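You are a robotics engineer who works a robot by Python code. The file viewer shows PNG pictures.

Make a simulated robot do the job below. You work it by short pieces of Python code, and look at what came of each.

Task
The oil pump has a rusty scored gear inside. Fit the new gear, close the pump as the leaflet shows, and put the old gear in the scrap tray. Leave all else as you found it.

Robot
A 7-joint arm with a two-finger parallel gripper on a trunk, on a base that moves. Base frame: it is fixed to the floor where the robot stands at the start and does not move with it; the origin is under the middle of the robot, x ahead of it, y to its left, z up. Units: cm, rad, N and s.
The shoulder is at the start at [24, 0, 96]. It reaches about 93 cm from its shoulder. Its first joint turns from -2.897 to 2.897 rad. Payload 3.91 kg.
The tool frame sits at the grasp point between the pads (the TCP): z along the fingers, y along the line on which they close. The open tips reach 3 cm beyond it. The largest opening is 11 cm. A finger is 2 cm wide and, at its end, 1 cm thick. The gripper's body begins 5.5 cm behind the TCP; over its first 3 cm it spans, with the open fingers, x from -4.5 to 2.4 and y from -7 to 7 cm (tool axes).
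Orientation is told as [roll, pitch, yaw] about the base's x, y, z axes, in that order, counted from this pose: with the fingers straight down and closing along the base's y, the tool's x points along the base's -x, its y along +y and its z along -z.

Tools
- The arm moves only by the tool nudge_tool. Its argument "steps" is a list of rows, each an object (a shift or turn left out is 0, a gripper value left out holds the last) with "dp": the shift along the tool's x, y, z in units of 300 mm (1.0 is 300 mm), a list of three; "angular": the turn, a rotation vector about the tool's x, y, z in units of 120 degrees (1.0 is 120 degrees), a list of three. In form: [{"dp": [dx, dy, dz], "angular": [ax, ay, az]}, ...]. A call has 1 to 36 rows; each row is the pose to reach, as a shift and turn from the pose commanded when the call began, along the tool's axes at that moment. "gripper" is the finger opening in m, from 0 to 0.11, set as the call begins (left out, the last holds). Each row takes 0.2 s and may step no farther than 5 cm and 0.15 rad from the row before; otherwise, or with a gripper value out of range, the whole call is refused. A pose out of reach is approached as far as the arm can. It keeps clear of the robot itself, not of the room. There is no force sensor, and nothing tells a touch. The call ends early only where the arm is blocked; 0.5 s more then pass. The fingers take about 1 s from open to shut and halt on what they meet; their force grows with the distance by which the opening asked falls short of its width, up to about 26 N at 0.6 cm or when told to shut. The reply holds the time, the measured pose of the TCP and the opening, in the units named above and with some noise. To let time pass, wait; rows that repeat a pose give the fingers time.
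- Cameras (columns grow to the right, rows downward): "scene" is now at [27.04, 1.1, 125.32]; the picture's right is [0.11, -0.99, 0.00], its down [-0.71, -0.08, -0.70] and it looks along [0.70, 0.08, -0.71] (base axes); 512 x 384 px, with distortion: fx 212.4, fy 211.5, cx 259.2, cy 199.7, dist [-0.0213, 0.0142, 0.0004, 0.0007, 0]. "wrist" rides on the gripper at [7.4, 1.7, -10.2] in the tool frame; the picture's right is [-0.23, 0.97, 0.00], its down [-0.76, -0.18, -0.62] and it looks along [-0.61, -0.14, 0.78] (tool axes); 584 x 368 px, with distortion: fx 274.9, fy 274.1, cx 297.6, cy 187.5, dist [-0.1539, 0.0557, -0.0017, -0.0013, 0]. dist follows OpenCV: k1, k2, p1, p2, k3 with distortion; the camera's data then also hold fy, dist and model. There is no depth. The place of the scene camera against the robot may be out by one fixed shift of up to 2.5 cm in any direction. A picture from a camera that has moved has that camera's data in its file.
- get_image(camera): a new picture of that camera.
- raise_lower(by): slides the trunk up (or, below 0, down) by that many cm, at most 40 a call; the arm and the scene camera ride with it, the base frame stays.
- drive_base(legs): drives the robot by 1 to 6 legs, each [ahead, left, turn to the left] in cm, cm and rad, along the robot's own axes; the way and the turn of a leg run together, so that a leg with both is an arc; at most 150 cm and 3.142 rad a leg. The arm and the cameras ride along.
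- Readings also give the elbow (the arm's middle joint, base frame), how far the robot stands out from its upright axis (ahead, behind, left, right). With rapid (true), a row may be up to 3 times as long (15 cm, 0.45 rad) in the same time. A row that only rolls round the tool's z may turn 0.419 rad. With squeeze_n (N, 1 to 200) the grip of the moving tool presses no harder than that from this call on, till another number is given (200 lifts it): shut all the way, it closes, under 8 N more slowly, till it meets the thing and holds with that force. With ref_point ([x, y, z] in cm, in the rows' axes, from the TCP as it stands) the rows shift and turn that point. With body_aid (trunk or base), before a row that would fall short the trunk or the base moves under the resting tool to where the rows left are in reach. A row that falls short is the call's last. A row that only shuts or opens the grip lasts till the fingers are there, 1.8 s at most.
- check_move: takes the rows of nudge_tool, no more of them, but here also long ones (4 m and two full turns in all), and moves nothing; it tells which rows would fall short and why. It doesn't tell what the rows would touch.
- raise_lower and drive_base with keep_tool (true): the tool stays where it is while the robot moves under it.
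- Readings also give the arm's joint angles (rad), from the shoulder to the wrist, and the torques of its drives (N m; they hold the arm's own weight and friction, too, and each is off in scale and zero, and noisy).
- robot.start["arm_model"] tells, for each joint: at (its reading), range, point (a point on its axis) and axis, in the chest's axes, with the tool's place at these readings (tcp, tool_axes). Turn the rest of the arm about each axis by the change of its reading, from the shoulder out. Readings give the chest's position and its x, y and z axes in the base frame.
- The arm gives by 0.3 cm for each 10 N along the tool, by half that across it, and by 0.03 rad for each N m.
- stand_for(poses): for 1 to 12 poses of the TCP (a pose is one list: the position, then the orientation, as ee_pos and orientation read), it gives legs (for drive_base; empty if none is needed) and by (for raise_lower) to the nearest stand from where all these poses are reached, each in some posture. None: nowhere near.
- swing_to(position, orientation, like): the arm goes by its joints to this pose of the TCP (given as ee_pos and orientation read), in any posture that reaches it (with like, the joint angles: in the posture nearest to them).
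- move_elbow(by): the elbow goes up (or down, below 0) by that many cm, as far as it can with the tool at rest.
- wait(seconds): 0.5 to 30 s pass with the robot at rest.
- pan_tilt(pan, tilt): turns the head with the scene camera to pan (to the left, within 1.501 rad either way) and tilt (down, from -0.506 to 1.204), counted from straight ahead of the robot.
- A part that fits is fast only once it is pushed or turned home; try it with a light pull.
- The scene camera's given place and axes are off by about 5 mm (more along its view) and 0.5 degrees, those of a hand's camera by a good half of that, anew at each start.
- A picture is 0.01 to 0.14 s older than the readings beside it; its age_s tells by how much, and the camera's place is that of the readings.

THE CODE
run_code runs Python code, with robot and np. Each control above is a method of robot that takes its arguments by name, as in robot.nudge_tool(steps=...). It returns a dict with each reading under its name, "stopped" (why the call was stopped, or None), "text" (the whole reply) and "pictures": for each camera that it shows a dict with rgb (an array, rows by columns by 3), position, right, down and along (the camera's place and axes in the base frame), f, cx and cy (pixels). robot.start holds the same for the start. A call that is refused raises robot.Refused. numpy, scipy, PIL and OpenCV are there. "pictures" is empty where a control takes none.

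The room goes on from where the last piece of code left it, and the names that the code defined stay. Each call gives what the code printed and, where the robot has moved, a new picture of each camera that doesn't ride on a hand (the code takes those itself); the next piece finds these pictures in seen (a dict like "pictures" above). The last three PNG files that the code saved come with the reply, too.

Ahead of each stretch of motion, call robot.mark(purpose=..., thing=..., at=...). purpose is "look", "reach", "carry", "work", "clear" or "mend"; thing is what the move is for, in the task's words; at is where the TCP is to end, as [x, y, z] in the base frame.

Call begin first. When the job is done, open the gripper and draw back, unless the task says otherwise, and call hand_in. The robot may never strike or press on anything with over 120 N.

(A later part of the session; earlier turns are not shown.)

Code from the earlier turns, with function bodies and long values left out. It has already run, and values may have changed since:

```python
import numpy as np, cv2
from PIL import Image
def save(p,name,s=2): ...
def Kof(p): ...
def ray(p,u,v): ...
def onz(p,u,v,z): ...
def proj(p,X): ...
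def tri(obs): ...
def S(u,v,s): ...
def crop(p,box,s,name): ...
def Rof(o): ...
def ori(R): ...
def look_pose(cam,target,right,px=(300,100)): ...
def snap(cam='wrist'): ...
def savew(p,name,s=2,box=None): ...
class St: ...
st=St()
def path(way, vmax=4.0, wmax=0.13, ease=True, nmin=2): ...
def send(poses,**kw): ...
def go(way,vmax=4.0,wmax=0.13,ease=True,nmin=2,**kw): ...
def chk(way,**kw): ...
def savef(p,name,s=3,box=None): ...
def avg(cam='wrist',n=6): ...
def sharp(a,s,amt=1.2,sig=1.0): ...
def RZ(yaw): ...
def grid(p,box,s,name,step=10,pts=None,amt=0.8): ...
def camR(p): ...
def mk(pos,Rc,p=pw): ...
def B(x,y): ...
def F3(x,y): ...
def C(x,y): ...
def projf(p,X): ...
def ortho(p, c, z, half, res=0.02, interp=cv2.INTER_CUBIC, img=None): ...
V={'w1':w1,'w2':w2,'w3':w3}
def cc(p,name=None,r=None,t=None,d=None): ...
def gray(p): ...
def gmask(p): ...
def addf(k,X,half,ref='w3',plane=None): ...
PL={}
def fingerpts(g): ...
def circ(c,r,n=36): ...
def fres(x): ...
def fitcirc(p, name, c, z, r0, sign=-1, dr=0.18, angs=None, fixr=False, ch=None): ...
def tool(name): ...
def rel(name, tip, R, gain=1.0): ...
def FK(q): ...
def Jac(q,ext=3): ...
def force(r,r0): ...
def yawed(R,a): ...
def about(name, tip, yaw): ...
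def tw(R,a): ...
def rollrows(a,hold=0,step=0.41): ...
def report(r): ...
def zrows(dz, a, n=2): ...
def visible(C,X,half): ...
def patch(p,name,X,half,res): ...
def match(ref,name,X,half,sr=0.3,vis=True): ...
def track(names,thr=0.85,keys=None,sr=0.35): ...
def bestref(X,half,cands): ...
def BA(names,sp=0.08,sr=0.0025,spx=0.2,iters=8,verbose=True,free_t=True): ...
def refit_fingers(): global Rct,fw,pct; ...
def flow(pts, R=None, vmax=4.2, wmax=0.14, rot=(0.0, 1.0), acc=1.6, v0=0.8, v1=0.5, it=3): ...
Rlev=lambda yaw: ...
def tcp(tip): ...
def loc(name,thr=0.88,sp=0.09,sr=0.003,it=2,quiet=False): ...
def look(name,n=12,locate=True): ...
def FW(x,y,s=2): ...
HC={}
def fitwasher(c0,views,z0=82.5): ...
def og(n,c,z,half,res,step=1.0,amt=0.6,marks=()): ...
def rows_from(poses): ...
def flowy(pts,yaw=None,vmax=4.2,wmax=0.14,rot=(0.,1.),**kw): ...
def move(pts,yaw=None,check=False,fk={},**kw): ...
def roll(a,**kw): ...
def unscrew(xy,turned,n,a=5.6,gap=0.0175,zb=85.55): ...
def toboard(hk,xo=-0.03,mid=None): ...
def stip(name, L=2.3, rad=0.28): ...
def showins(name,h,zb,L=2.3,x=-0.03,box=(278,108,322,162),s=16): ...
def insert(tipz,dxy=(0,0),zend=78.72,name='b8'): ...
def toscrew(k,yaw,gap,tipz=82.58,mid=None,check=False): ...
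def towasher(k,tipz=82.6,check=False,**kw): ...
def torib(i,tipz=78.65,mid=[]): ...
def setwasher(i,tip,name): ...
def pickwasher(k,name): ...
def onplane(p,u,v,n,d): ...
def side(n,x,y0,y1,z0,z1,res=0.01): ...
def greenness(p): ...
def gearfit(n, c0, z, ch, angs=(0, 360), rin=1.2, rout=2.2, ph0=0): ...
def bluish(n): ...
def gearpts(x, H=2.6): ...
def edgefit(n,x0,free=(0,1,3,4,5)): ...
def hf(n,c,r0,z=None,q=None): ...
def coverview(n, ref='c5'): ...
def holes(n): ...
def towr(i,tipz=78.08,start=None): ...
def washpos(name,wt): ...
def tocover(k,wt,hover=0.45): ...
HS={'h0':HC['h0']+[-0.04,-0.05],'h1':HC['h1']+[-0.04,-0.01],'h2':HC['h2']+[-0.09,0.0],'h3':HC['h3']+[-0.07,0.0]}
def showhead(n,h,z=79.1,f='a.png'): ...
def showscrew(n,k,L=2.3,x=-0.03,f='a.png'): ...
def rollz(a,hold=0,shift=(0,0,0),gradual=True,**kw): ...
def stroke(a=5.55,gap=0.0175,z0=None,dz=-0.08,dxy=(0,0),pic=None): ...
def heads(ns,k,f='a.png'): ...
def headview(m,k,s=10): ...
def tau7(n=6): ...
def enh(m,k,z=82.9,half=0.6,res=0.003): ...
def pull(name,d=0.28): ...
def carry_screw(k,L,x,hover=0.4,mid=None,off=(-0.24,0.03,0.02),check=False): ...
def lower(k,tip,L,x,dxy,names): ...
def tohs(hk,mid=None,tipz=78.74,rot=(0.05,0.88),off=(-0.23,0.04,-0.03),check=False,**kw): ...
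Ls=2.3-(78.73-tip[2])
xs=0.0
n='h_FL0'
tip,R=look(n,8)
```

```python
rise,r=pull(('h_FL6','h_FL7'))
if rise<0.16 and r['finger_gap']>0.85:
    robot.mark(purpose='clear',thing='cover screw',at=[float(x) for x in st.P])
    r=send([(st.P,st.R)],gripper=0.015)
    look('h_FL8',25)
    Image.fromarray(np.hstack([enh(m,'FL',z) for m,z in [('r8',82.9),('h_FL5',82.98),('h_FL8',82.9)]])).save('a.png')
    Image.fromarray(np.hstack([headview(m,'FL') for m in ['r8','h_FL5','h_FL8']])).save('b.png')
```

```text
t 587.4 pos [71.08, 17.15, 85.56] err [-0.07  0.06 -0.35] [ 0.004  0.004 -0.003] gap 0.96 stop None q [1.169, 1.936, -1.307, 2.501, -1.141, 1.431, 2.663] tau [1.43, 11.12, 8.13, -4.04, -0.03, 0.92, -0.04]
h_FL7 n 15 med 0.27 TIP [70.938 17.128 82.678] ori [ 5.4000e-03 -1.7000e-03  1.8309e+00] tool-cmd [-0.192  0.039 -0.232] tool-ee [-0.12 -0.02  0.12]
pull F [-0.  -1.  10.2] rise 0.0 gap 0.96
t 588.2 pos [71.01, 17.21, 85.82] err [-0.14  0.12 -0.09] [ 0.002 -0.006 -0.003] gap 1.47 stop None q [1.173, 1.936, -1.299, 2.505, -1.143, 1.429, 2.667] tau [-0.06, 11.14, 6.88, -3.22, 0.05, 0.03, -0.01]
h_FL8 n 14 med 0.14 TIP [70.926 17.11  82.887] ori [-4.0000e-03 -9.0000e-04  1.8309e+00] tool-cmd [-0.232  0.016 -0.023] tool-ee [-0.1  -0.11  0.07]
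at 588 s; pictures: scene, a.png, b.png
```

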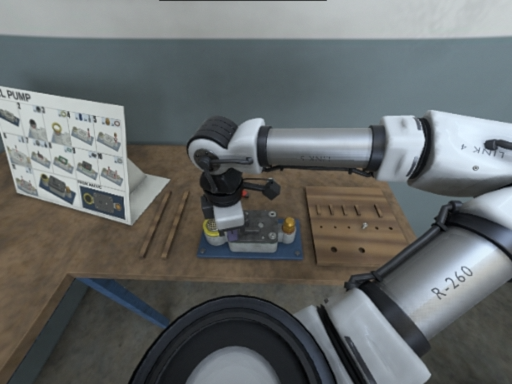

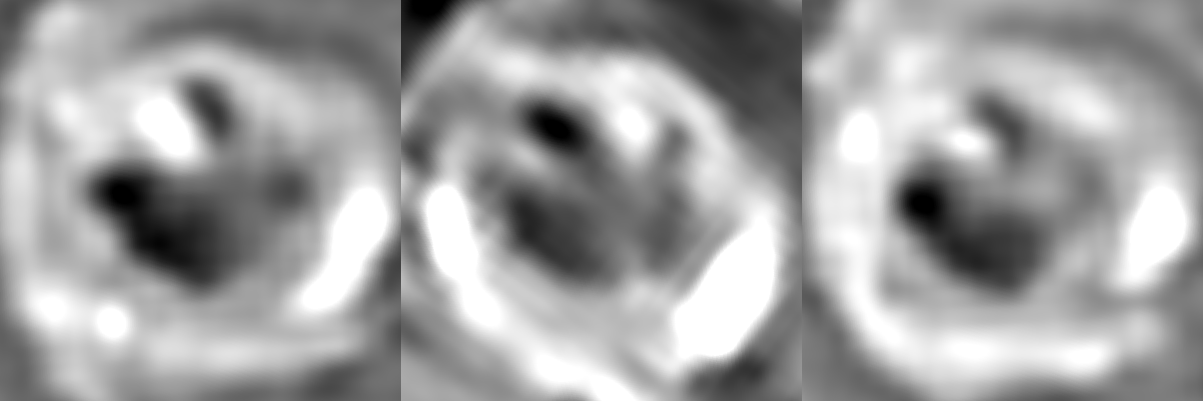

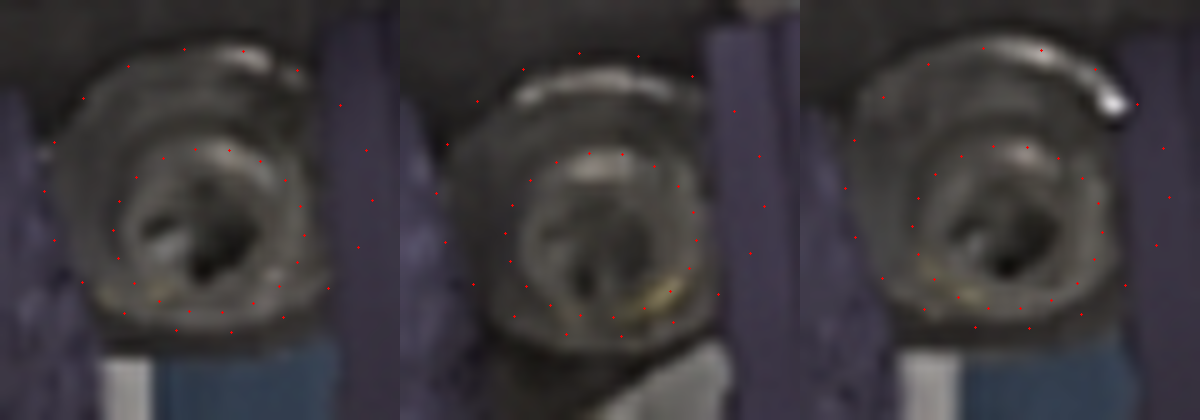

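```python
robot.mark(purpose='work',thing='cover screw',at=[float(st.P[0]),float(st.P[1]),85.63])
r=stroke(a=2.0,gap=0.015,z0=85.64,dz=-0.01)
look('h_FL9',20)
robot.mark(purpose='clear',thing='cover screw',at=[float(x) for x in st.P])
r=send([(st.P,st.R)],gripper=0.015)
look('h_FL10',25)
Image.fromarray(np.hstack([enh(m,'FL',z) for m,z in [('r8',82.9),('h_FL8',82.9),('h_FL10',82.9)]])).save('a.png')
Image.fromarray(np.hstack([headview(m,'FL') for m in ['r8','h_FL8','h_FL10']])).save('b.png')
```

```text
t 590.2 pos [70.94, 17.07, 85.51] err [-0.21 -0.02 -0.13] [ 0.004 -0.     0.006] gap 1.47 stop None q [1.087, 1.681, -1.234, 2.503, -1.234, 1.679, 0.756] tau [0.22, 11.74, 6.53, -1.31, -0.04, -0.09, 0.01]
t 592.6 pos [70.94, 17.06, 85.51] err [-0.21 -0.03 -0.12] [ 0.004 -0.005  0.001] gap 0.97 stop None q [1.171, 1.937, -1.309, 2.506, -1.15, 1.424, 2.665] tau [-0.05, 10.62, 6.49, -2.5, 0.09, 0.03, 0.06]
   F [ 2.2  1.4 -1.4] tau7 0.06 gap 0.97
h_FL9 n 15 med 0.27 TIP [70.932 17.116 82.668] ori [-3.3000e-03  5.0000e-04  1.8342e+00] tool-cmd [-0.225  0.027  0.038] tool-ee [-0.02  0.05  0.16]
t 593.3 pos [70.93, 17.06, 85.51] err [-0.22 -0.03 -0.12] [ 0.004 -0.005  0.001] gap 1.48 stop None q [1.171, 1.937, -1.309, 2.506, -1.15, 1.424, 2.665] tau [0.21, 10.9, 6.93, -3.1, 0.0, -0.04, -0.02]
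h_FL10 n 14 med 0.22 TIP [70.925 17.113 82.667] ori [-3.6000e-03  1.0000e-03  1.8328e+00] tool-cmd [-0.233  0.025  0.037] tool-ee [-0.02  0.05  0.16]
at 593 s; pictures: scene, a.png, b.png
```

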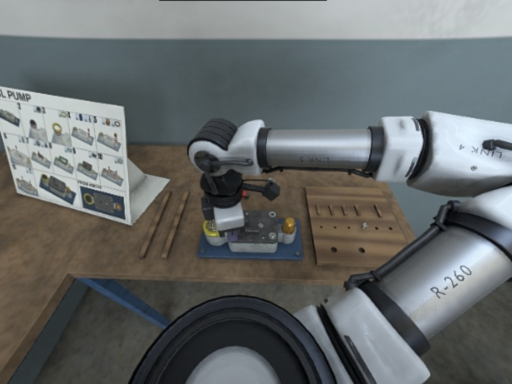

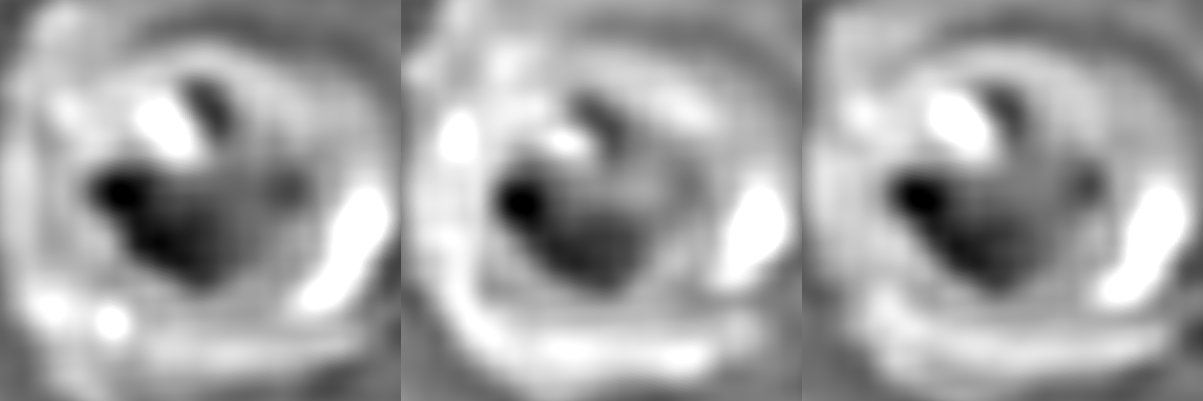

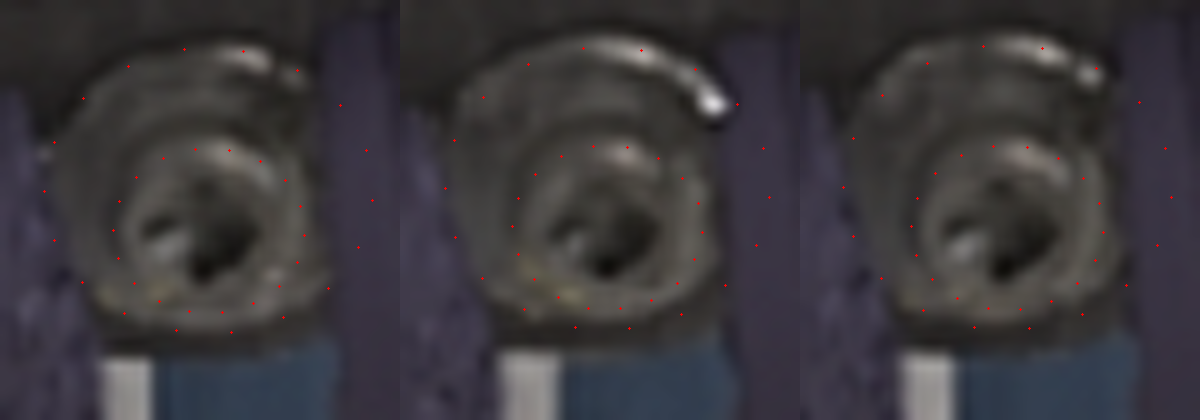

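```python
r=tohs('h3',mid=[[72.5,8,91.0]],rot=(0.12,0.88),rapid=True,gripper=0.015,check=True) if False else None
# rise straight first (the rib is near), and open wider only once clear of it
T=np.array([*HS['h3'],78.74+3])-np.array([-0.23,0.08,-0.03])
up=st.P.copy();up[2]=90.6
pts=[up,[72.5,8,91.0],[T[0]*.9+up[0]*.1,T[1]+2.5,90.0],T+[0,0,5],T]
fk=dict(rot=(0.12,0.88),v1=0.3,acc=1.2,wmax=0.38)
move(pts,0,check=True,fk=fk,rapid=True)
robot.mark(purpose='reach',thing='cover screw',at=[float(x) for x in T])
r=move(pts,0,fk=fk,rapid=True,gripper=0.019)
n='f26';tip,R=look(n,10)
print('head-tip',(np.r_[HS['h3'],78.7]-tip).round(3))
showhead(n,HS['h3']);
```

```text
17 every row is in reach
[[71.1, 17.1, 86.4], [71.2, 17.0, 88.3], [71.4, 15.1, 90.4], [71.9, 12.2, 90.8], [72.3, 9.2, 90.9], [72.8, 6.3, 90.8], [73.4, 3.3, 90.7], [73.9, 0.3, 90.6], [74.4, -2.7, 90.5], [75.0, -5.6, 90.3], [75.5, -8.6, 90.1], [76.0, -11.5, 89.6], [76.6, -14.3, 88.7], [76.9, -15.7, 86.1], [76.9, -15.8, 83.5], [76.9, -15.8, 82.1], [76.9, -15.8, 81.8]]
t 597.2 pos [76.71, -15.72, 81.49] err [-0.21  0.13 -0.28] [-0.002  0.002 -0.001] gap 1.91 stop None q [1.733, 1.637, -1.443, 2.049, -1.457, 1.656, -2.813] tau [0.69, 14.67, 9.52, -0.5, -0.07, -0.04, -0.01]
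f26 n 2 med 0.05 TIP [ 76.622 -15.781  78.56 ] ori [-0.0045  0.0046 -0.0004] tool-cmd [-0.282  0.08  -0.21 ] tool-ee [-0.07 -0.05  0.07]
head-tip [0.066 0.013 0.14 ]
at 597 s; pictures: scene, a.png
```

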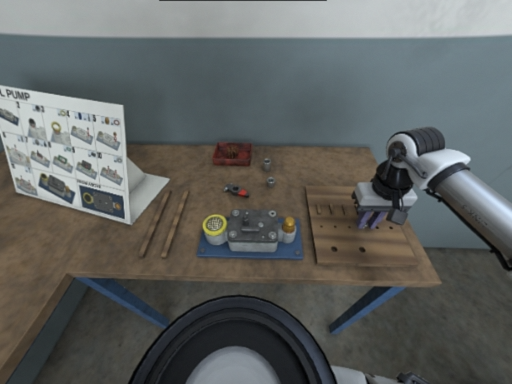

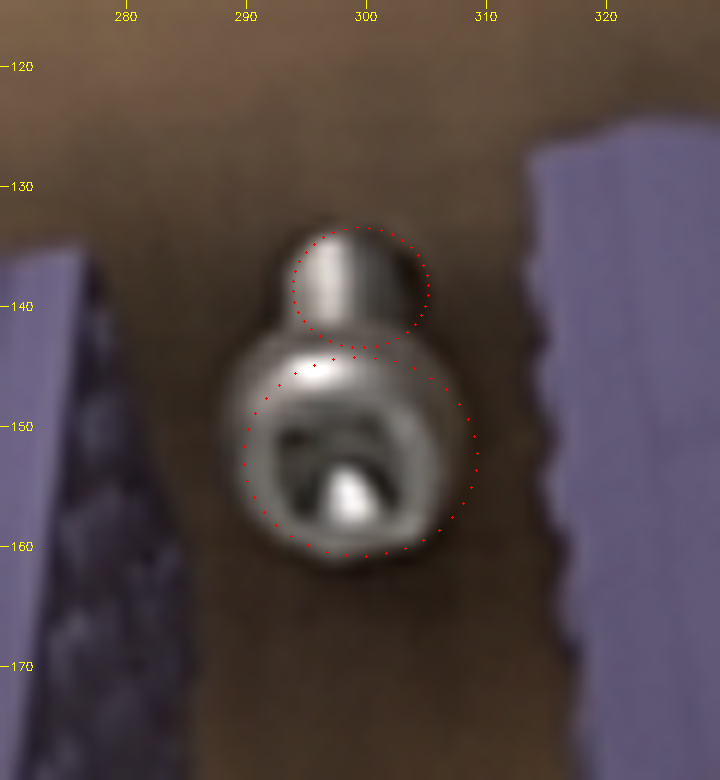

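```python
def holefit(n,hk):
    h=HC[hk]+[-0.04,0]
    return fitcirc(V[n],n,h,PL['b'],0.33,sign=1,dr=0.15)
for m,hs in [('f1',['h4']),('f15',['h0','h4']),('f20',['h0','h1','h4']),('f26',['h0','h1','h2','h4']),('e9',['h4']),('e14',['h4']),('e18',['h4'])]:
    for hk in hs:
        try:
            c,rr,e=holefit(m,hk);print(m,hk,(c-HC[hk]).round(3),round(rr,3),round(e,3))
        except Exception as ex: print(m,hk,'-')
Image.fromarray(V['f26']['rgb']).resize((1168,736),Image.BICUBIC).save('a.png')
```

```text
f1 h4 [-0.056 -0.008] 0.374 0.022
f15 h0 [-0.011 -0.02 ] 0.326 0.004
f15 h4 [-0.029 -0.006] 0.39 0.01
f20 h0 [-0.005 -0.039] 0.319 0.012
f20 h1 [-0.014 -0.034] 0.329 0.004
f20 h4 [-0.023 -0.005] 0.403 0.006
f26 h0 [-0.012 -0.036] 0.321 0.008
f26 h1 [-0.012 -0.03 ] 0.324 0.008
f26 h2 [-0.024 -0.037] 0.332 0.009
f26 h4 [-0.038 -0.012] 0.408 0.011
e9 h4 [-0.041 -0.026] 0.405 0.008
e14 h4 [-0.03  -0.024] 0.416 0.008
e18 h4 [-0.026 -0.013] 0.422 0.004
at 597 s; pictures: a.png
```

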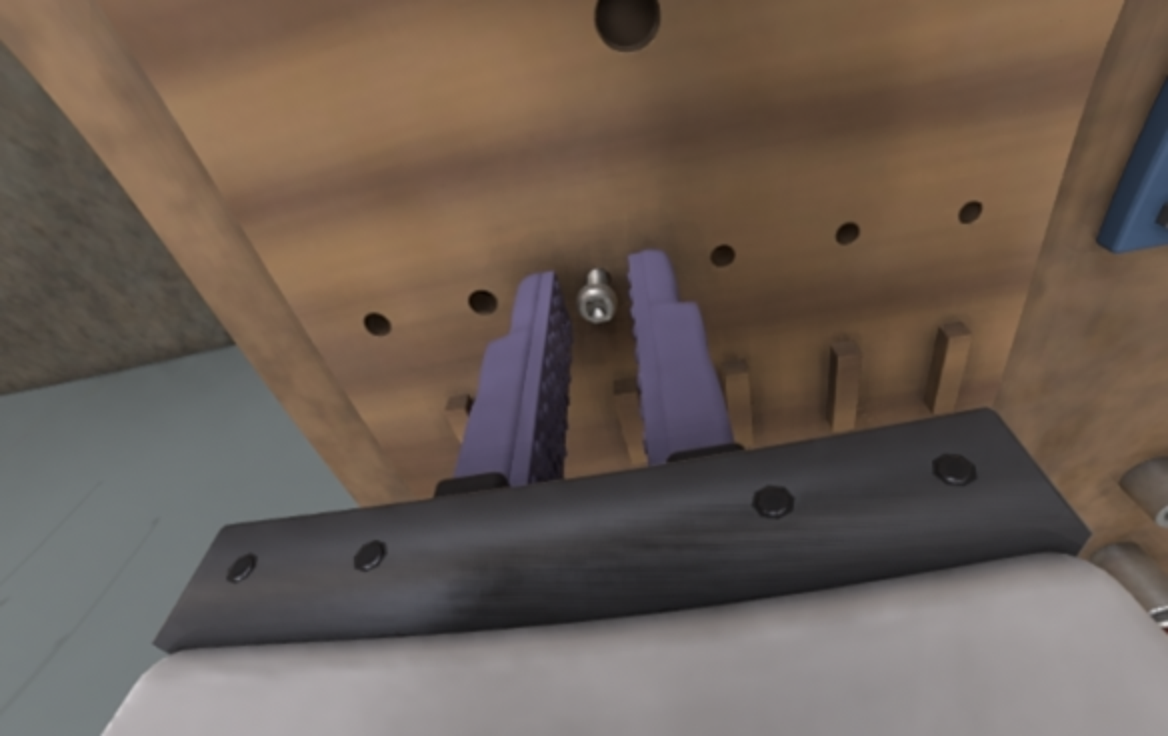

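```python
Ls=2.3-(78.73-tip[2]);xs=-0.075;print(Ls,xs)
r=send([(st.P,st.R)],gripper=0.0)
if 0.9<r['finger_gap']<1.05:
    r=carry_screw('BR',Ls,xs,off=(-0.2,0.04,0.0))
    n='f27';tip,R=look(n,12);showscrew(n,'BR',Ls,xs);
```

```text
2.130380328034195 -0.075
t 597.9 pos [76.72, -15.72, 81.49] err [-0.2   0.13 -0.28] [-0.002  0.002 -0.001] gap 0.99 stop None q [1.733, 1.637, -1.443, 2.049, -1.457, 1.656, -2.813] tau [-0.02, 15.2, 9.53, -0.65, 0.02, 0.02, 0.02]
t 600.9 pos [77.04, 7.9, 87.83] err [-0.16 -0.01 -0.2 ] [ 0.005 -0.002 -0.002] gap 0.99 stop None q [1.314, 1.744, -1.257, 2.309, -1.23, 1.679, -2.995] tau [0.65, 12.35, 8.46, -1.92, 0.04, -0.01, 0.0]
f27 n 61 med 0.12 TIP [76.971  8.004 84.949] ori [ 6.000e-04 -1.200e-03  8.986e-01] tool-cmd [-0.233  0.091 -0.081] tool-ee [-0.07  0.1   0.12]
screw tip [77.019  8.065 82.819] hole-tip [ 0.032 -0.058 -0.319]
at 601 s; pictures: scene, a.png
```

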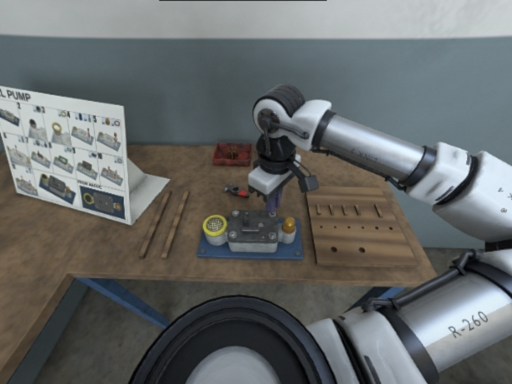

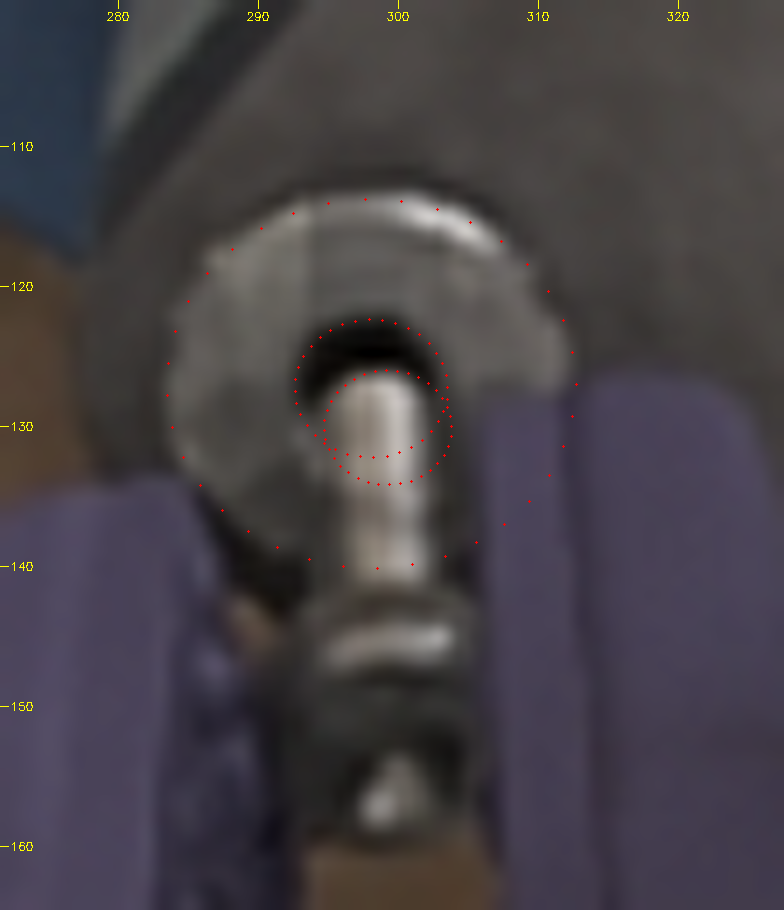

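```python
robot.mark(purpose='carry',thing='cover screw',at=[float(x) for x in st.P+[0,0,-2.2]])
ok=lower('BR',tip,Ls,xs,(0.01,-0.02),('f28','f29'))
print(ok,st.P)
for m in ['r1','r2','r3']: print(m,V[m]['cmdP'],tool(m)[0].round(3))
```

```text
t 601.8 pos [77.07, 7.85, 87.1] err [-0.14 -0.04 -0.16] [ 0.003 -0.002 -0.003] gap 0.99 stop None q [1.318, 1.733, -1.274, 2.318, -1.248, 1.672, -2.997] tau [0.67, 12.47, 8.29, -1.75, -0.01, -0.05, -0.02]
[-0.2 -0.1 -0.4]
f28 n 61 med 0.13 TIP [76.96   7.876 84.201] ori [ 9.000e-04 -5.000e-04  8.979e-01] tool-cmd [-0.252 -0.016 -0.06 ] tool-ee [-0.11  0.02  0.1 ]
t 603.1 pos [77.04, 8.04, 85.86] err [-0.17  0.15  0.04] [ 0.005 -0.004 -0.002] gap 1.0 stop None q [1.319, 1.716, -1.307, 2.332, -1.285, 1.655, -2.991] tau [0.26, 12.47, 7.06, -1.2, 0.42, 0.4, -0.06]
[-1.7  0.1 -3. ]
f29 n 60 med 0.11 TIP [76.976  7.918 82.841] ori [-8.000e-04 -4.900e-03  8.976e-01] tool-cmd [-0.249  0.019  0.021] tool-ee [-0.08 -0.13 -0.02]
screw tip [77.03   7.984 80.711] hole-tip [0.02  0.024 1.789]
True [77.21365132  7.88870537 85.82038614]
r1 [77.258  7.971 85.69 ] [77.03   8.054 85.706]
r2 [77.258  7.931 85.62 ] [77.011  7.968 85.74 ]
r3 [77.258   7.931  86.3604] [77.018  7.996 86.36 ]
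at 603 s; pictures: scene, a.png
```

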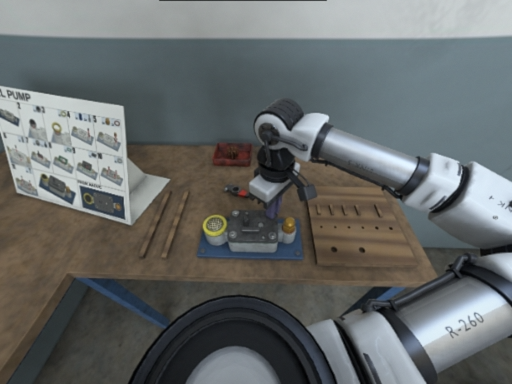

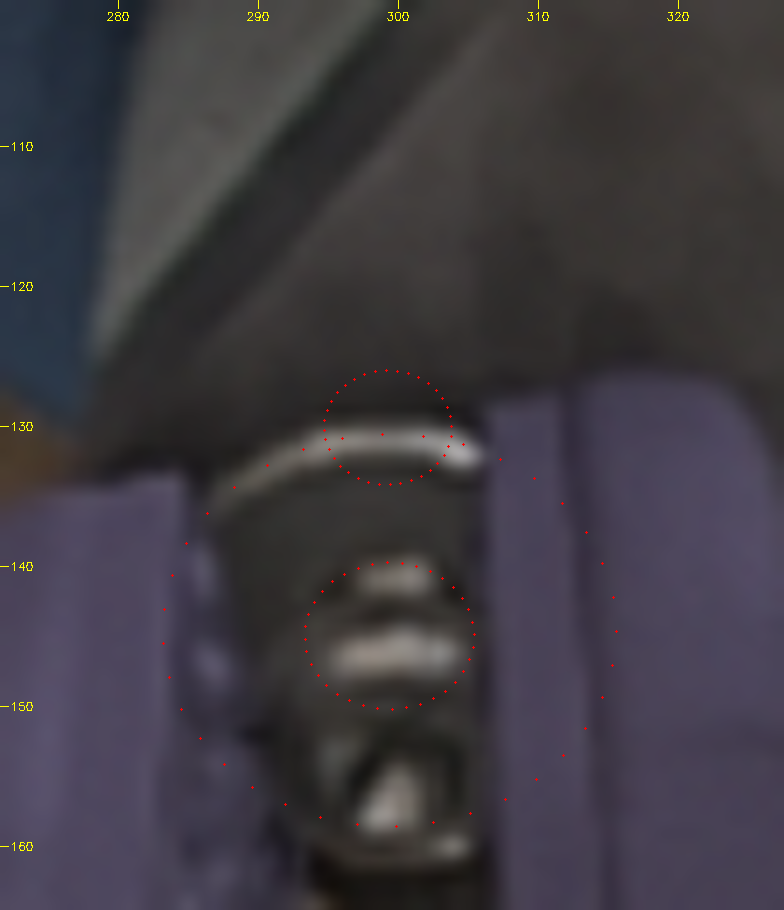

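```python
robot.mark(purpose='work',thing='cover screw',at=[77.28,7.97,85.63])
r=rollz(-5.6,shift=[0.06,0.07,-0.15])
n='h_BR0';tip,R=look(n,8)
if tip[2]<82.82:
    for i,(z0,dz) in enumerate([(85.80,-0.08),(85.74,-0.08),(85.71,-0.05),(85.69,-0.05),(85.65,-0.02)]):
        r=stroke(a=5.6,gap=0.0175,z0=z0,dz=dz,pic=f'h_BR{i+1}')
        if not 0.85<r['finger_gap']<1.1 or r['stopped']: break
    look('h_BR6',25)
    ns=[m for m in V if m.startswith('h_BR')][1:]
    Image.fromarray(np.hstack([headview(m,'BR',6) for m in ['r1']+ns])).save('a.png')
    Image.fromarray(np.hstack([enh(m,'BR',82.9+0.08*(5-i),res=0.005) for i,m in enumerate(ns)])).save('b.png')
```

```text
t 606.6 pos [77.1, 8.07, 85.69] err [-0.17  0.11  0.02] [ 0.002 -0.002 -0.002] gap 0.99 stop None q [1.354, 1.876, -1.375, 2.33, -1.218, 1.499, 2.555] tau [0.53, 11.99, 6.7, -2.44, 0.01, -0.25, 0.04]
h_BR0 n 63 med 0.15 TIP [77.043  7.895 82.747] ori [-1.8000e-03  4.0000e-04  1.5812e+00] tool-cmd [-0.236 -0.063  0.077] tool-ee [-0.06 -0.17  0.06]
t 610.9 pos [77.18, 7.99, 85.67] err [-0.09  0.03 -0.13] [ 0.004 -0.002  0.001] gap 1.78 stop None q [1.283, 1.59, -1.265, 2.334, -1.342, 1.775, -2.962] tau [0.45, 13.42, 8.38, -1.02, 0.12, 0.02, 0.06]
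h_BR1 n 57 med 0.1 TIP [76.995  7.953 82.762] ori [ 3.000e-04 -2.900e-03  9.023e-01] tool-cmd [-0.284 -0.013 -0.038] tool-ee [-0.19 -0.04  0.09]
t 615.3 pos [77.1, 7.92, 85.57] err [-0.17 -0.04 -0.15] [0.003 0.    0.002] gap 0.97 stop None q [1.363, 1.922, -1.389, 2.33, -1.194, 1.457, 2.536] tau [0.29, 11.87, 7.42, -1.94, 0.64, 0.35, 0.01]
   F [ 2.1  0.3 -4.4] tau7 0.01 gap 0.97
t 619.6 pos [77.07, 7.97, 85.62] err [-0.2   0.01 -0.12] [ 0.005 -0.004  0.004] gap 1.78 stop None q [1.293, 1.63, -1.281, 2.332, -1.325, 1.735, -2.974] tau [-0.02, 13.36, 8.23, -1.45, 0.1, -0.06, 0.01]
h_BR2 n 58 med 0.12 TIP [77.013  7.977 82.729] ori [ 0.001  -0.0023  0.905 ] tool-cmd [-0.263  0.012 -0.011] tool-ee [-0.06  0.    0.11]
t 624.0 pos [77.13, 8.03, 85.6] err [-0.14  0.07 -0.06] [ 0.001 -0.004 -0.003] gap 0.97 stop None q [1.356, 1.897, -1.384, 2.332, -1.211, 1.478, 2.555] tau [0.4, 12.19, 7.08, -2.39, 0.19, -0.17, 0.06]
   F [ 2.8 -0.7 -5. ] tau7 0.06 gap 0.97
t 628.1 pos [76.98, 8.01, 85.53] err [-0.29  0.05 -0.18] [ 0.007 -0.001  0.003] gap 1.77 stop None q [1.288, 1.623, -1.271, 2.33, -1.321, 1.747, -2.969] tau [0.71, 13.56, 7.98, -1.22, -0.07, 0.1, 0.03]
h_BR3 n 59 med 0.12 TIP [76.98   8.047 82.69 ] ori [ 0.0029 -0.0024  0.904 ] tool-cmd [-0.291  0.078 -0.02 ] tool-ee [0.   0.03 0.16]
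t 632.5 pos [77.13, 8.04, 85.61] err [-0.14  0.08 -0.05] [ 0.002 -0.004  0.001] gap 0.94 stop None q [1.353, 1.878, -1.377, 2.332, -1.22, 1.494, 2.557] tau [0.76, 12.35, 8.4, -2.42, 0.05, -0.04, 0.07]
   F [ 2.6  0.5 -0.7] tau7 0.07 gap 0.94
t 636.8 pos [77.02, 7.93, 85.67] err [-0.25 -0.03 -0.02] [ 0.004 -0.001 -0.   ] gap 1.73 stop None q [1.283, 1.611, -1.264, 2.33, -1.326, 1.763, -2.964] tau [0.08, 13.38, 8.01, -1.75, 0.06, -0.11, 0.08]
h_BR4 n 58 med 0.09 TIP [76.973  8.011 82.694] ori [ 0.0014 -0.0014  0.9017] tool-cmd [-0.3    0.046  0.004] tool-ee [-0.05  0.07  0.02]
t 641.2 pos [77.07, 7.88, 85.65] err [-0.2  -0.08  0.01] [ 0.001 -0.007 -0.   ] gap 0.94 stop None q [1.363, 1.929, -1.391, 2.332, -1.194, 1.45, 2.541] tau [0.81, 11.96, 6.49, -1.14, 0.59, 0.2, 0.02]
   F [-1.  -0.7 -5. ] tau7 0.02 gap 0.94
t 645.4 pos [77.12, 7.97, 85.59] err [-0.15  0.01 -0.06] [ 0.005 -0.002  0.002] gap 1.77 stop None q [1.276, 1.587, -1.253, 2.328, -1.337, 1.787, -2.964] tau [0.03, 13.52, 8.04, -0.89, 0.09, -0.05, 0.02]
h_BR5 n 57 med 0.13 TIP [77.075  7.945 82.672] ori [ 0.     -0.0018  0.9053] tool-cmd [-0.202 -0.018  0.022] tool-ee [-0.05 -0.03  0.08]
t 649.8 pos [77.07, 8.02, 85.47] err [-0.2   0.06 -0.16] [0.004 0.    0.001] gap 0.96 stop None q [1.356, 1.904, -1.386, 2.33, -1.204, 1.47, 2.546] tau [0.35, 12.24, 7.15, -2.64, 0.04, -0.05, 0.09]
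   F [ 4.3 -0.9 -4.7] tau7 0.09 gap 0.96
h_BR6 n 60 med 0.12 TIP [77.039  8.018 82.671] ori [-1.3000e-03 -1.4000e-03  1.5834e+00] tool-cmd [-0.238  0.055  0.041] tool-ee [-0.03 -0.01  0.2 ]
at 650 s; pictures: scene, a.png, b.png
```

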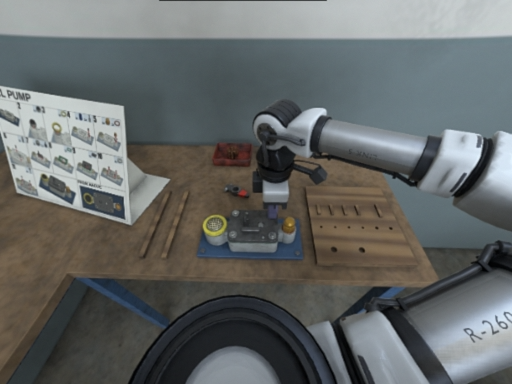

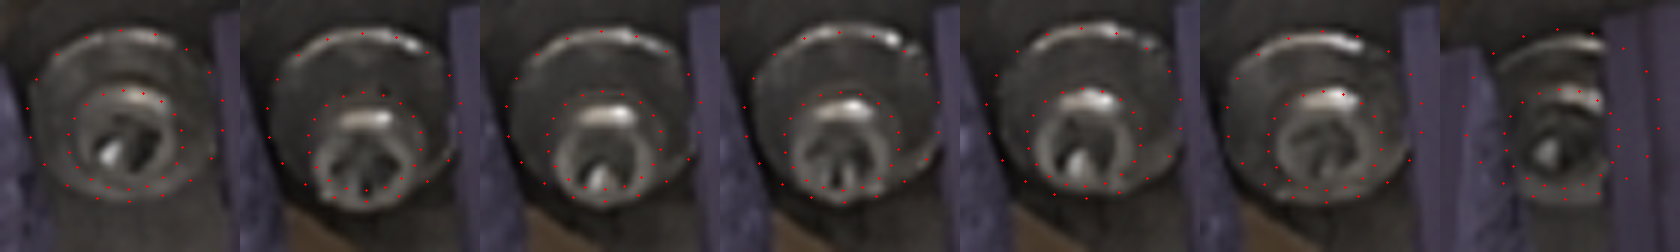

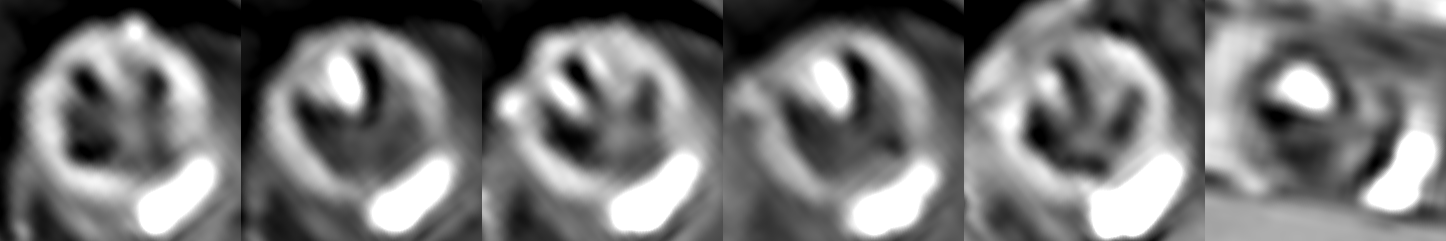

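```python
rise,r=pull(('h_BR6','h_BR7'))
if rise<0.16 and r['finger_gap']>0.85:
    robot.mark(purpose='clear',thing='cover screw',at=[float(x) for x in st.P])
    r=send([(st.P,st.R)],gripper=0.02)
    look('h_BR8',25)
    Image.fromarray(np.hstack([enh(m,'BR',z) for m,z in [('r1',82.9),('h_BR5',82.98),('h_BR8',82.9)]])).save('a.png')
    Image.fromarray(np.hstack([headview(m,'BR') for m in ['r1','h_BR5','h_BR8']])).save('b.png')
    Image.fromarray(V['h_BR8']['rgb']).resize((1168,736),Image.BICUBIC).save('c.png')
```

```text
t 650.4 pos [77.08, 8.02, 85.47] err [-0.19  0.06 -0.44] [ 0.002 -0.     0.001] gap 0.95 stop None q [1.358, 1.906, -1.384, 2.33, -1.203, 1.47, 2.546] tau [0.29, 13.23, 10.02, -3.66, 0.07, 0.11, -0.05]
h_BR7 n 59 med 0.14 TIP [77.039  8.022 82.67 ] ori [-7.0000e-04 -7.0000e-04  1.5821e+00] tool-cmd [-0.237  0.061 -0.24 ] tool-ee [-0.04  0.    0.2 ]
pull F [-0.7  0.1  9.7] rise -0.001 gap 0.95
t 651.2 pos [77.21, 8.05, 85.76] err [-0.06  0.09 -0.15] [ 0.002 -0.     0.001] gap 1.96 stop None q [1.358, 1.908, -1.381, 2.328, -1.197, 1.473, 2.545] tau [0.28, 12.19, 8.02, -2.62, 0.03, 0.0, 0.01]
h_BR8 n 60 med 0.12 TIP [77.056  8.009 82.883] ori [-5.0000e-04 -1.1000e-03  1.5831e+00] tool-cmd [-0.219  0.047 -0.027] tool-ee [-0.16 -0.04  0.12]
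at 651 s; pictures: scene, a.png, b.png, c.png
```

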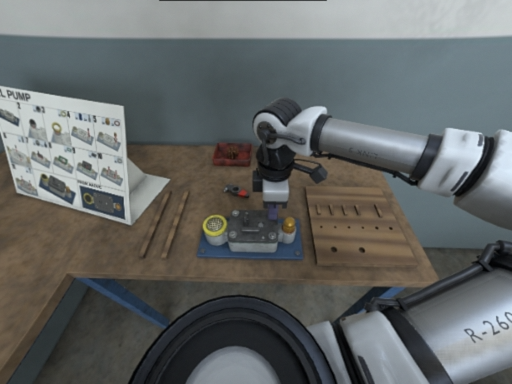

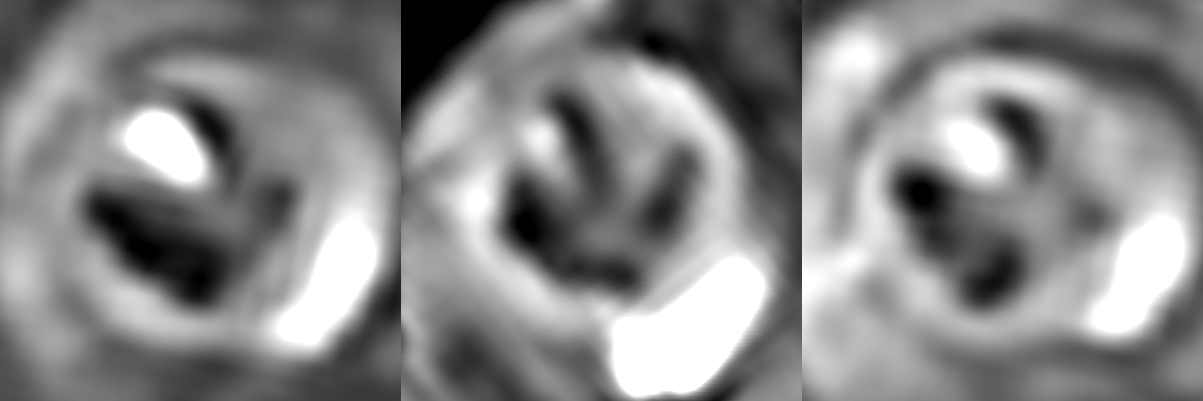

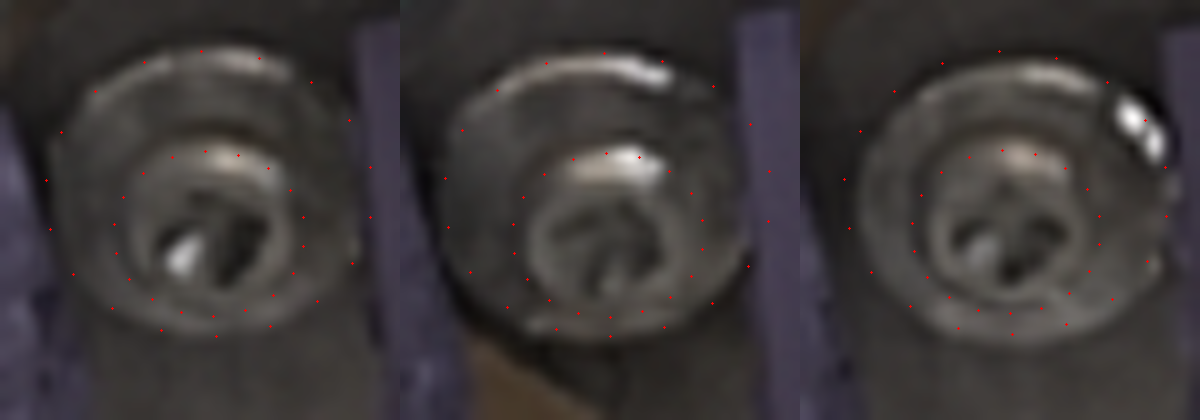

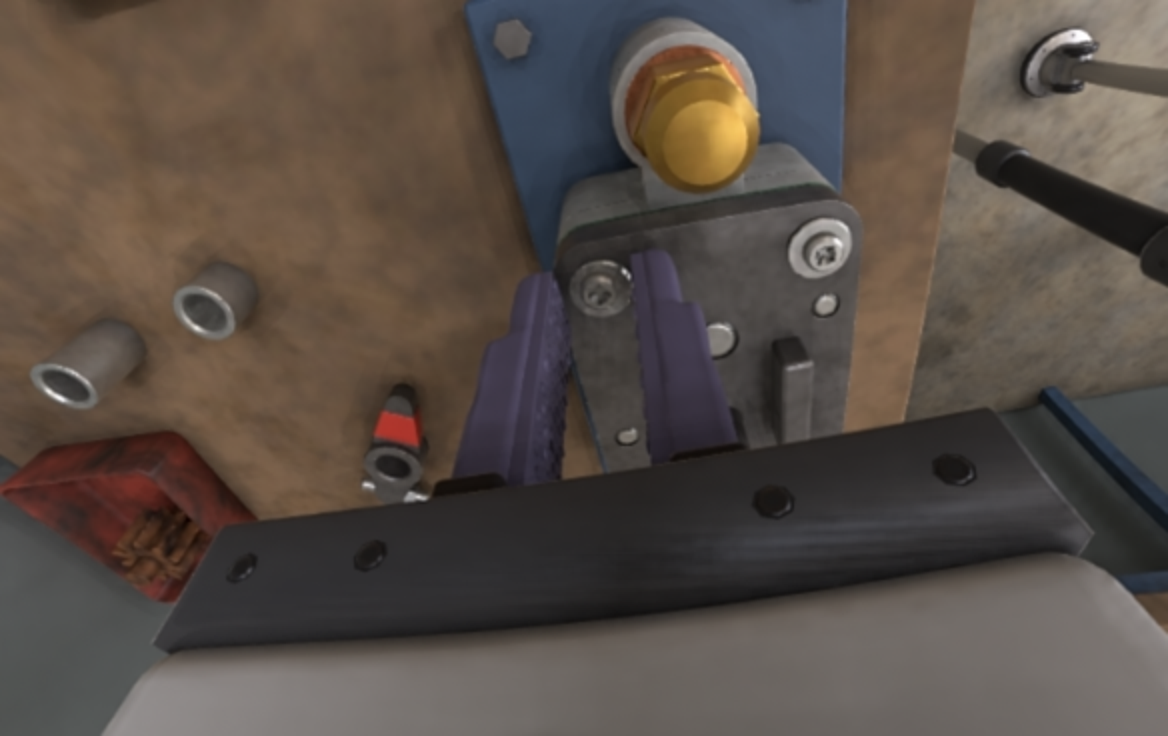

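```python
T=np.array([72.0,3.0,103.0])
robot.mark(purpose='clear',thing='oil pump',at=[float(x) for x in T])
r=move([st.P+[0,0,7],T],st.yaw,fk=dict(v1=0.6,acc=1.2),gripper=0.06)
p=avg(n=20)
Image.fromarray(sharp(p['rgb'],1,0.6)).resize((1460,920),Image.BICUBIC).save('a.png')
s=[robot.get_image(camera='scene')['pictures']['scene']['rgb'].astype(np.float32) for i in range(16)]
s=np.mean(s,0).astype(np.uint8)
Image.fromarray(sharp(s,1,0.6)[120:300,120:450]).resize((1485,810),Image.BICUBIC).save('b.png')
s0=robot.start['pictures']['scene']['rgb']
Image.fromarray(s0).resize((1024,768),Image.BICUBIC).save('c.png')
```

```text
t 653.1 pos [71.77, 3.13, 102.9] err [-0.23  0.13 -0.1 ] [ 0.004 -0.002  0.001] gap 5.96 stop None q [1.566, 1.96, -0.901, 2.157, -0.853, 1.841, 2.391] tau [0.09, 11.74, 6.65, -4.92, 0.08, 0.06, 0.0]
at 653 s; pictures: scene, a.png, b.png, c.png
```

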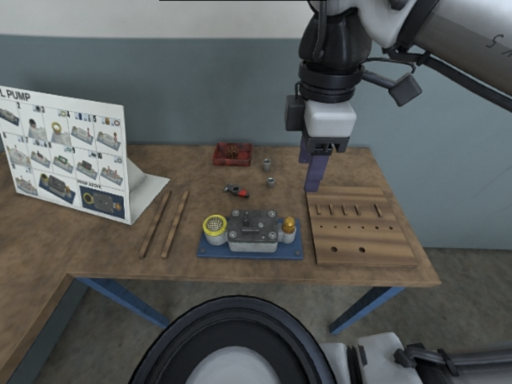

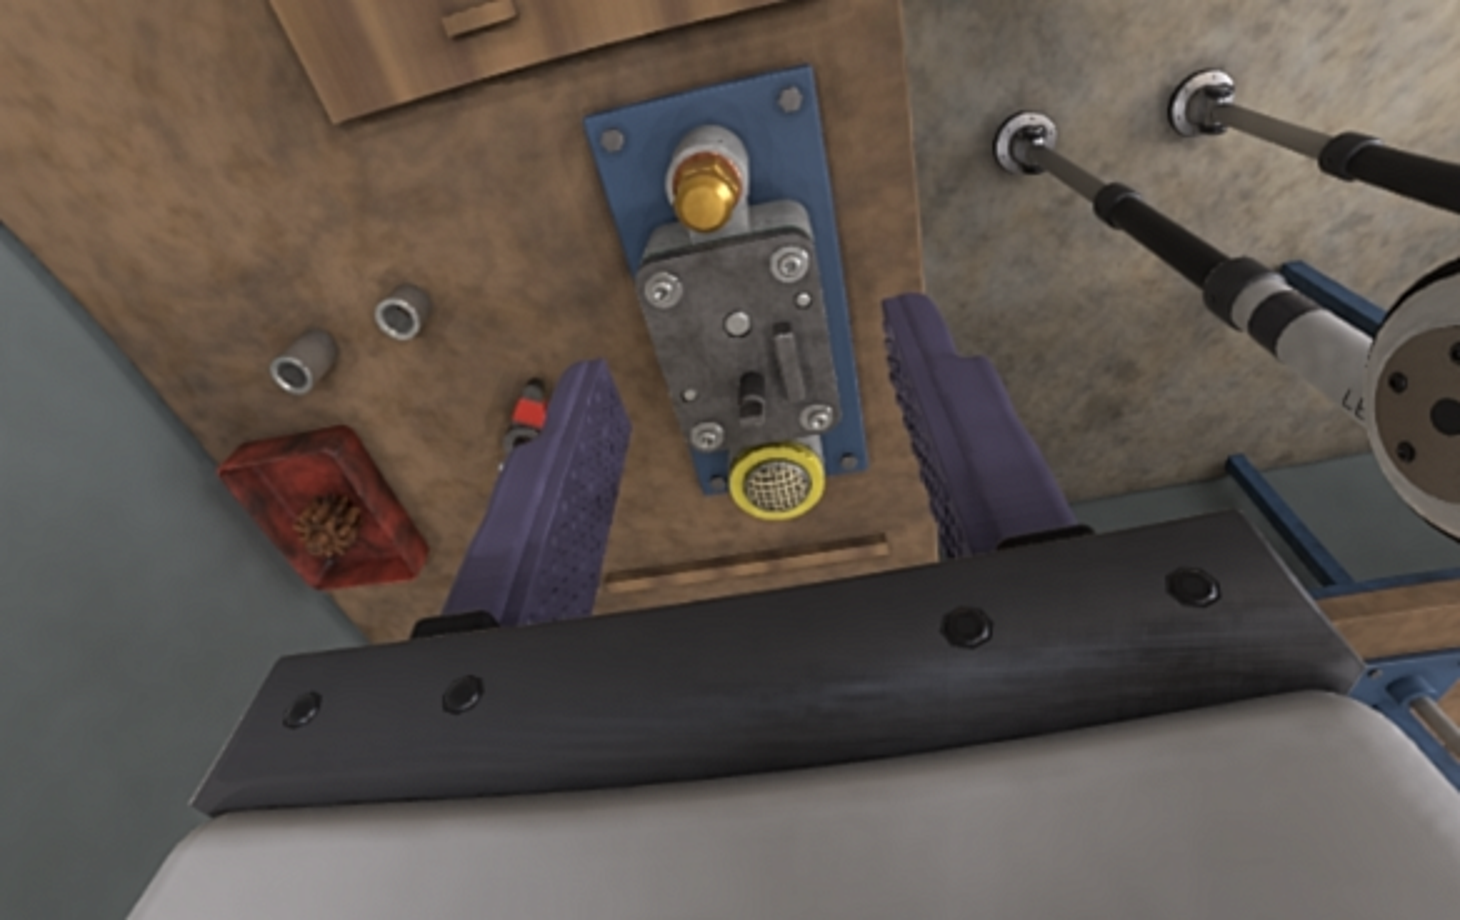

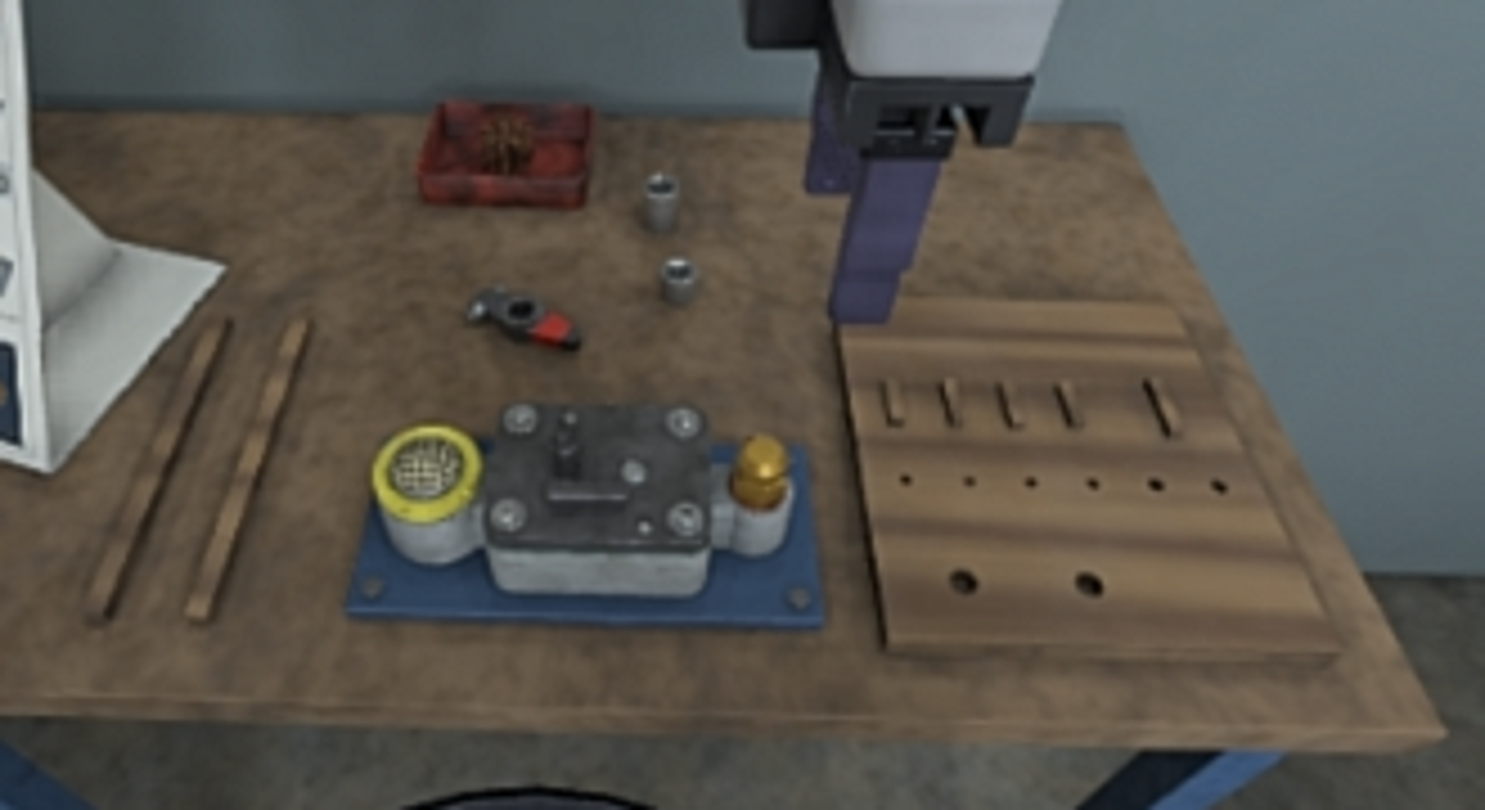

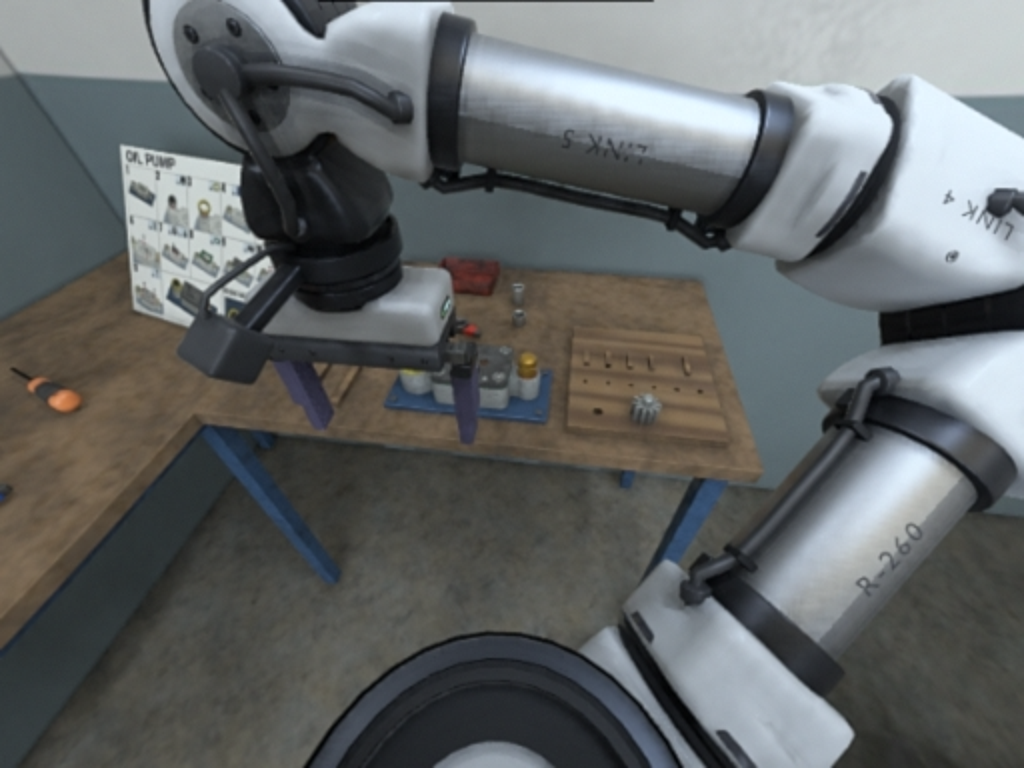

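```python
cands={}
for k,v in list(globals().items()):
    if isinstance(v,dict) and 'rgb' in v and not k.startswith('_'): cands[k]=v
for k,v in cands.items(): print(k,v['rgb'].shape,np.round(v['position'],1),np.round(v['along'],2))
for m in ['w1','w2','w3','w4']: print(m,np.round(V[m]['position'],1),np.round(V[m]['along'],2))
import glob,os
print(sorted(glob.glob('*.png'),key=os.path.getmtime))
ims=[cv2.resize(V[m]['rgb'],(730,460)) for m in ['w1','w2','w3','w4']]
Image.fromarray(np.vstack([np.hstack(ims[:2]),np.hstack(ims[2:])])).save('a.png')
Image.fromarray(sharp(s0,1,0.8)[165:275,0:110]).resize((880,880),Image.BICUBIC).save('b.png')
Image.fromarray(sharp(s,1,0.9)[80:230,0:140]).resize((1120,1200),Image.BICUBIC).save('c.png')
```

```text
ps (384, 512, 3) [ 27.    1.1 125.3] [ 0.7   0.08 -0.71]
pw (368, 584, 3) [ 39.3  13.6 111.6] [ 0.61 -0.14 -0.78]
w1 (368, 584, 3) [ 59.2  26.  111.5] [ 0.6  -0.14 -0.78]
s1 (384, 512, 3) [ 47.2  13.3 125.3] [ 0.7   0.08 -0.71]
w2 (368, 584, 3) [ 64.   66.1 107.1] [ 0.94 -0.12 -0.32]
s2 (384, 512, 3) [ 47.   13.2 125.3] [ 0.7   0.08 -0.71]
w3 (368, 584, 3) [ 65.9  14.1 101.8] [ 0.61 -0.14 -0.78]
p (368, 584, 3) [ 70.1  -4.4 113. ] [ 0.14  0.61 -0.78]
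c3 (368, 584, 3) [ 65.9  14.1 101.8] [ 0.61 -0.14 -0.78]
w4 (368, 584, 3) [63.4  9.7 97. ] [ 0.61 -0.14 -0.78]
c4 (368, 584, 3) [63.4  9.6 97.1] [ 0.61 -0.14 -0.78]
s3 (384, 512, 3) [ 45.5  17.9 125.6] [ 0.6   0.41 -0.68]
cb (368, 584, 3) [69.2 -3.4 93.6] [ 0.61 -0.14 -0.78]
q (368, 584, 3) [72.4 15.7 95.8] [-0.13 -0.61 -0.78]
s4 (384, 512, 3) [ 46.7  12.1 124.7] [ 0.66  0.   -0.75]
w1 [ 59.2  26.  111.5] [ 0.6  -0.14 -0.78]
w2 [ 64.   66.1 107.1] [ 0.94 -0.12 -0.32]
w3 [ 65.9  14.1 101.8] [ 0.61 -0.14 -0.78]
w4 [63.4  9.7 97. ] [ 0.61 -0.14 -0.78]
['s.png', 'w.png', 'a.png', 'b.png', 'c.png']
at 653 s; pictures: a.png, b.png, c.png
```

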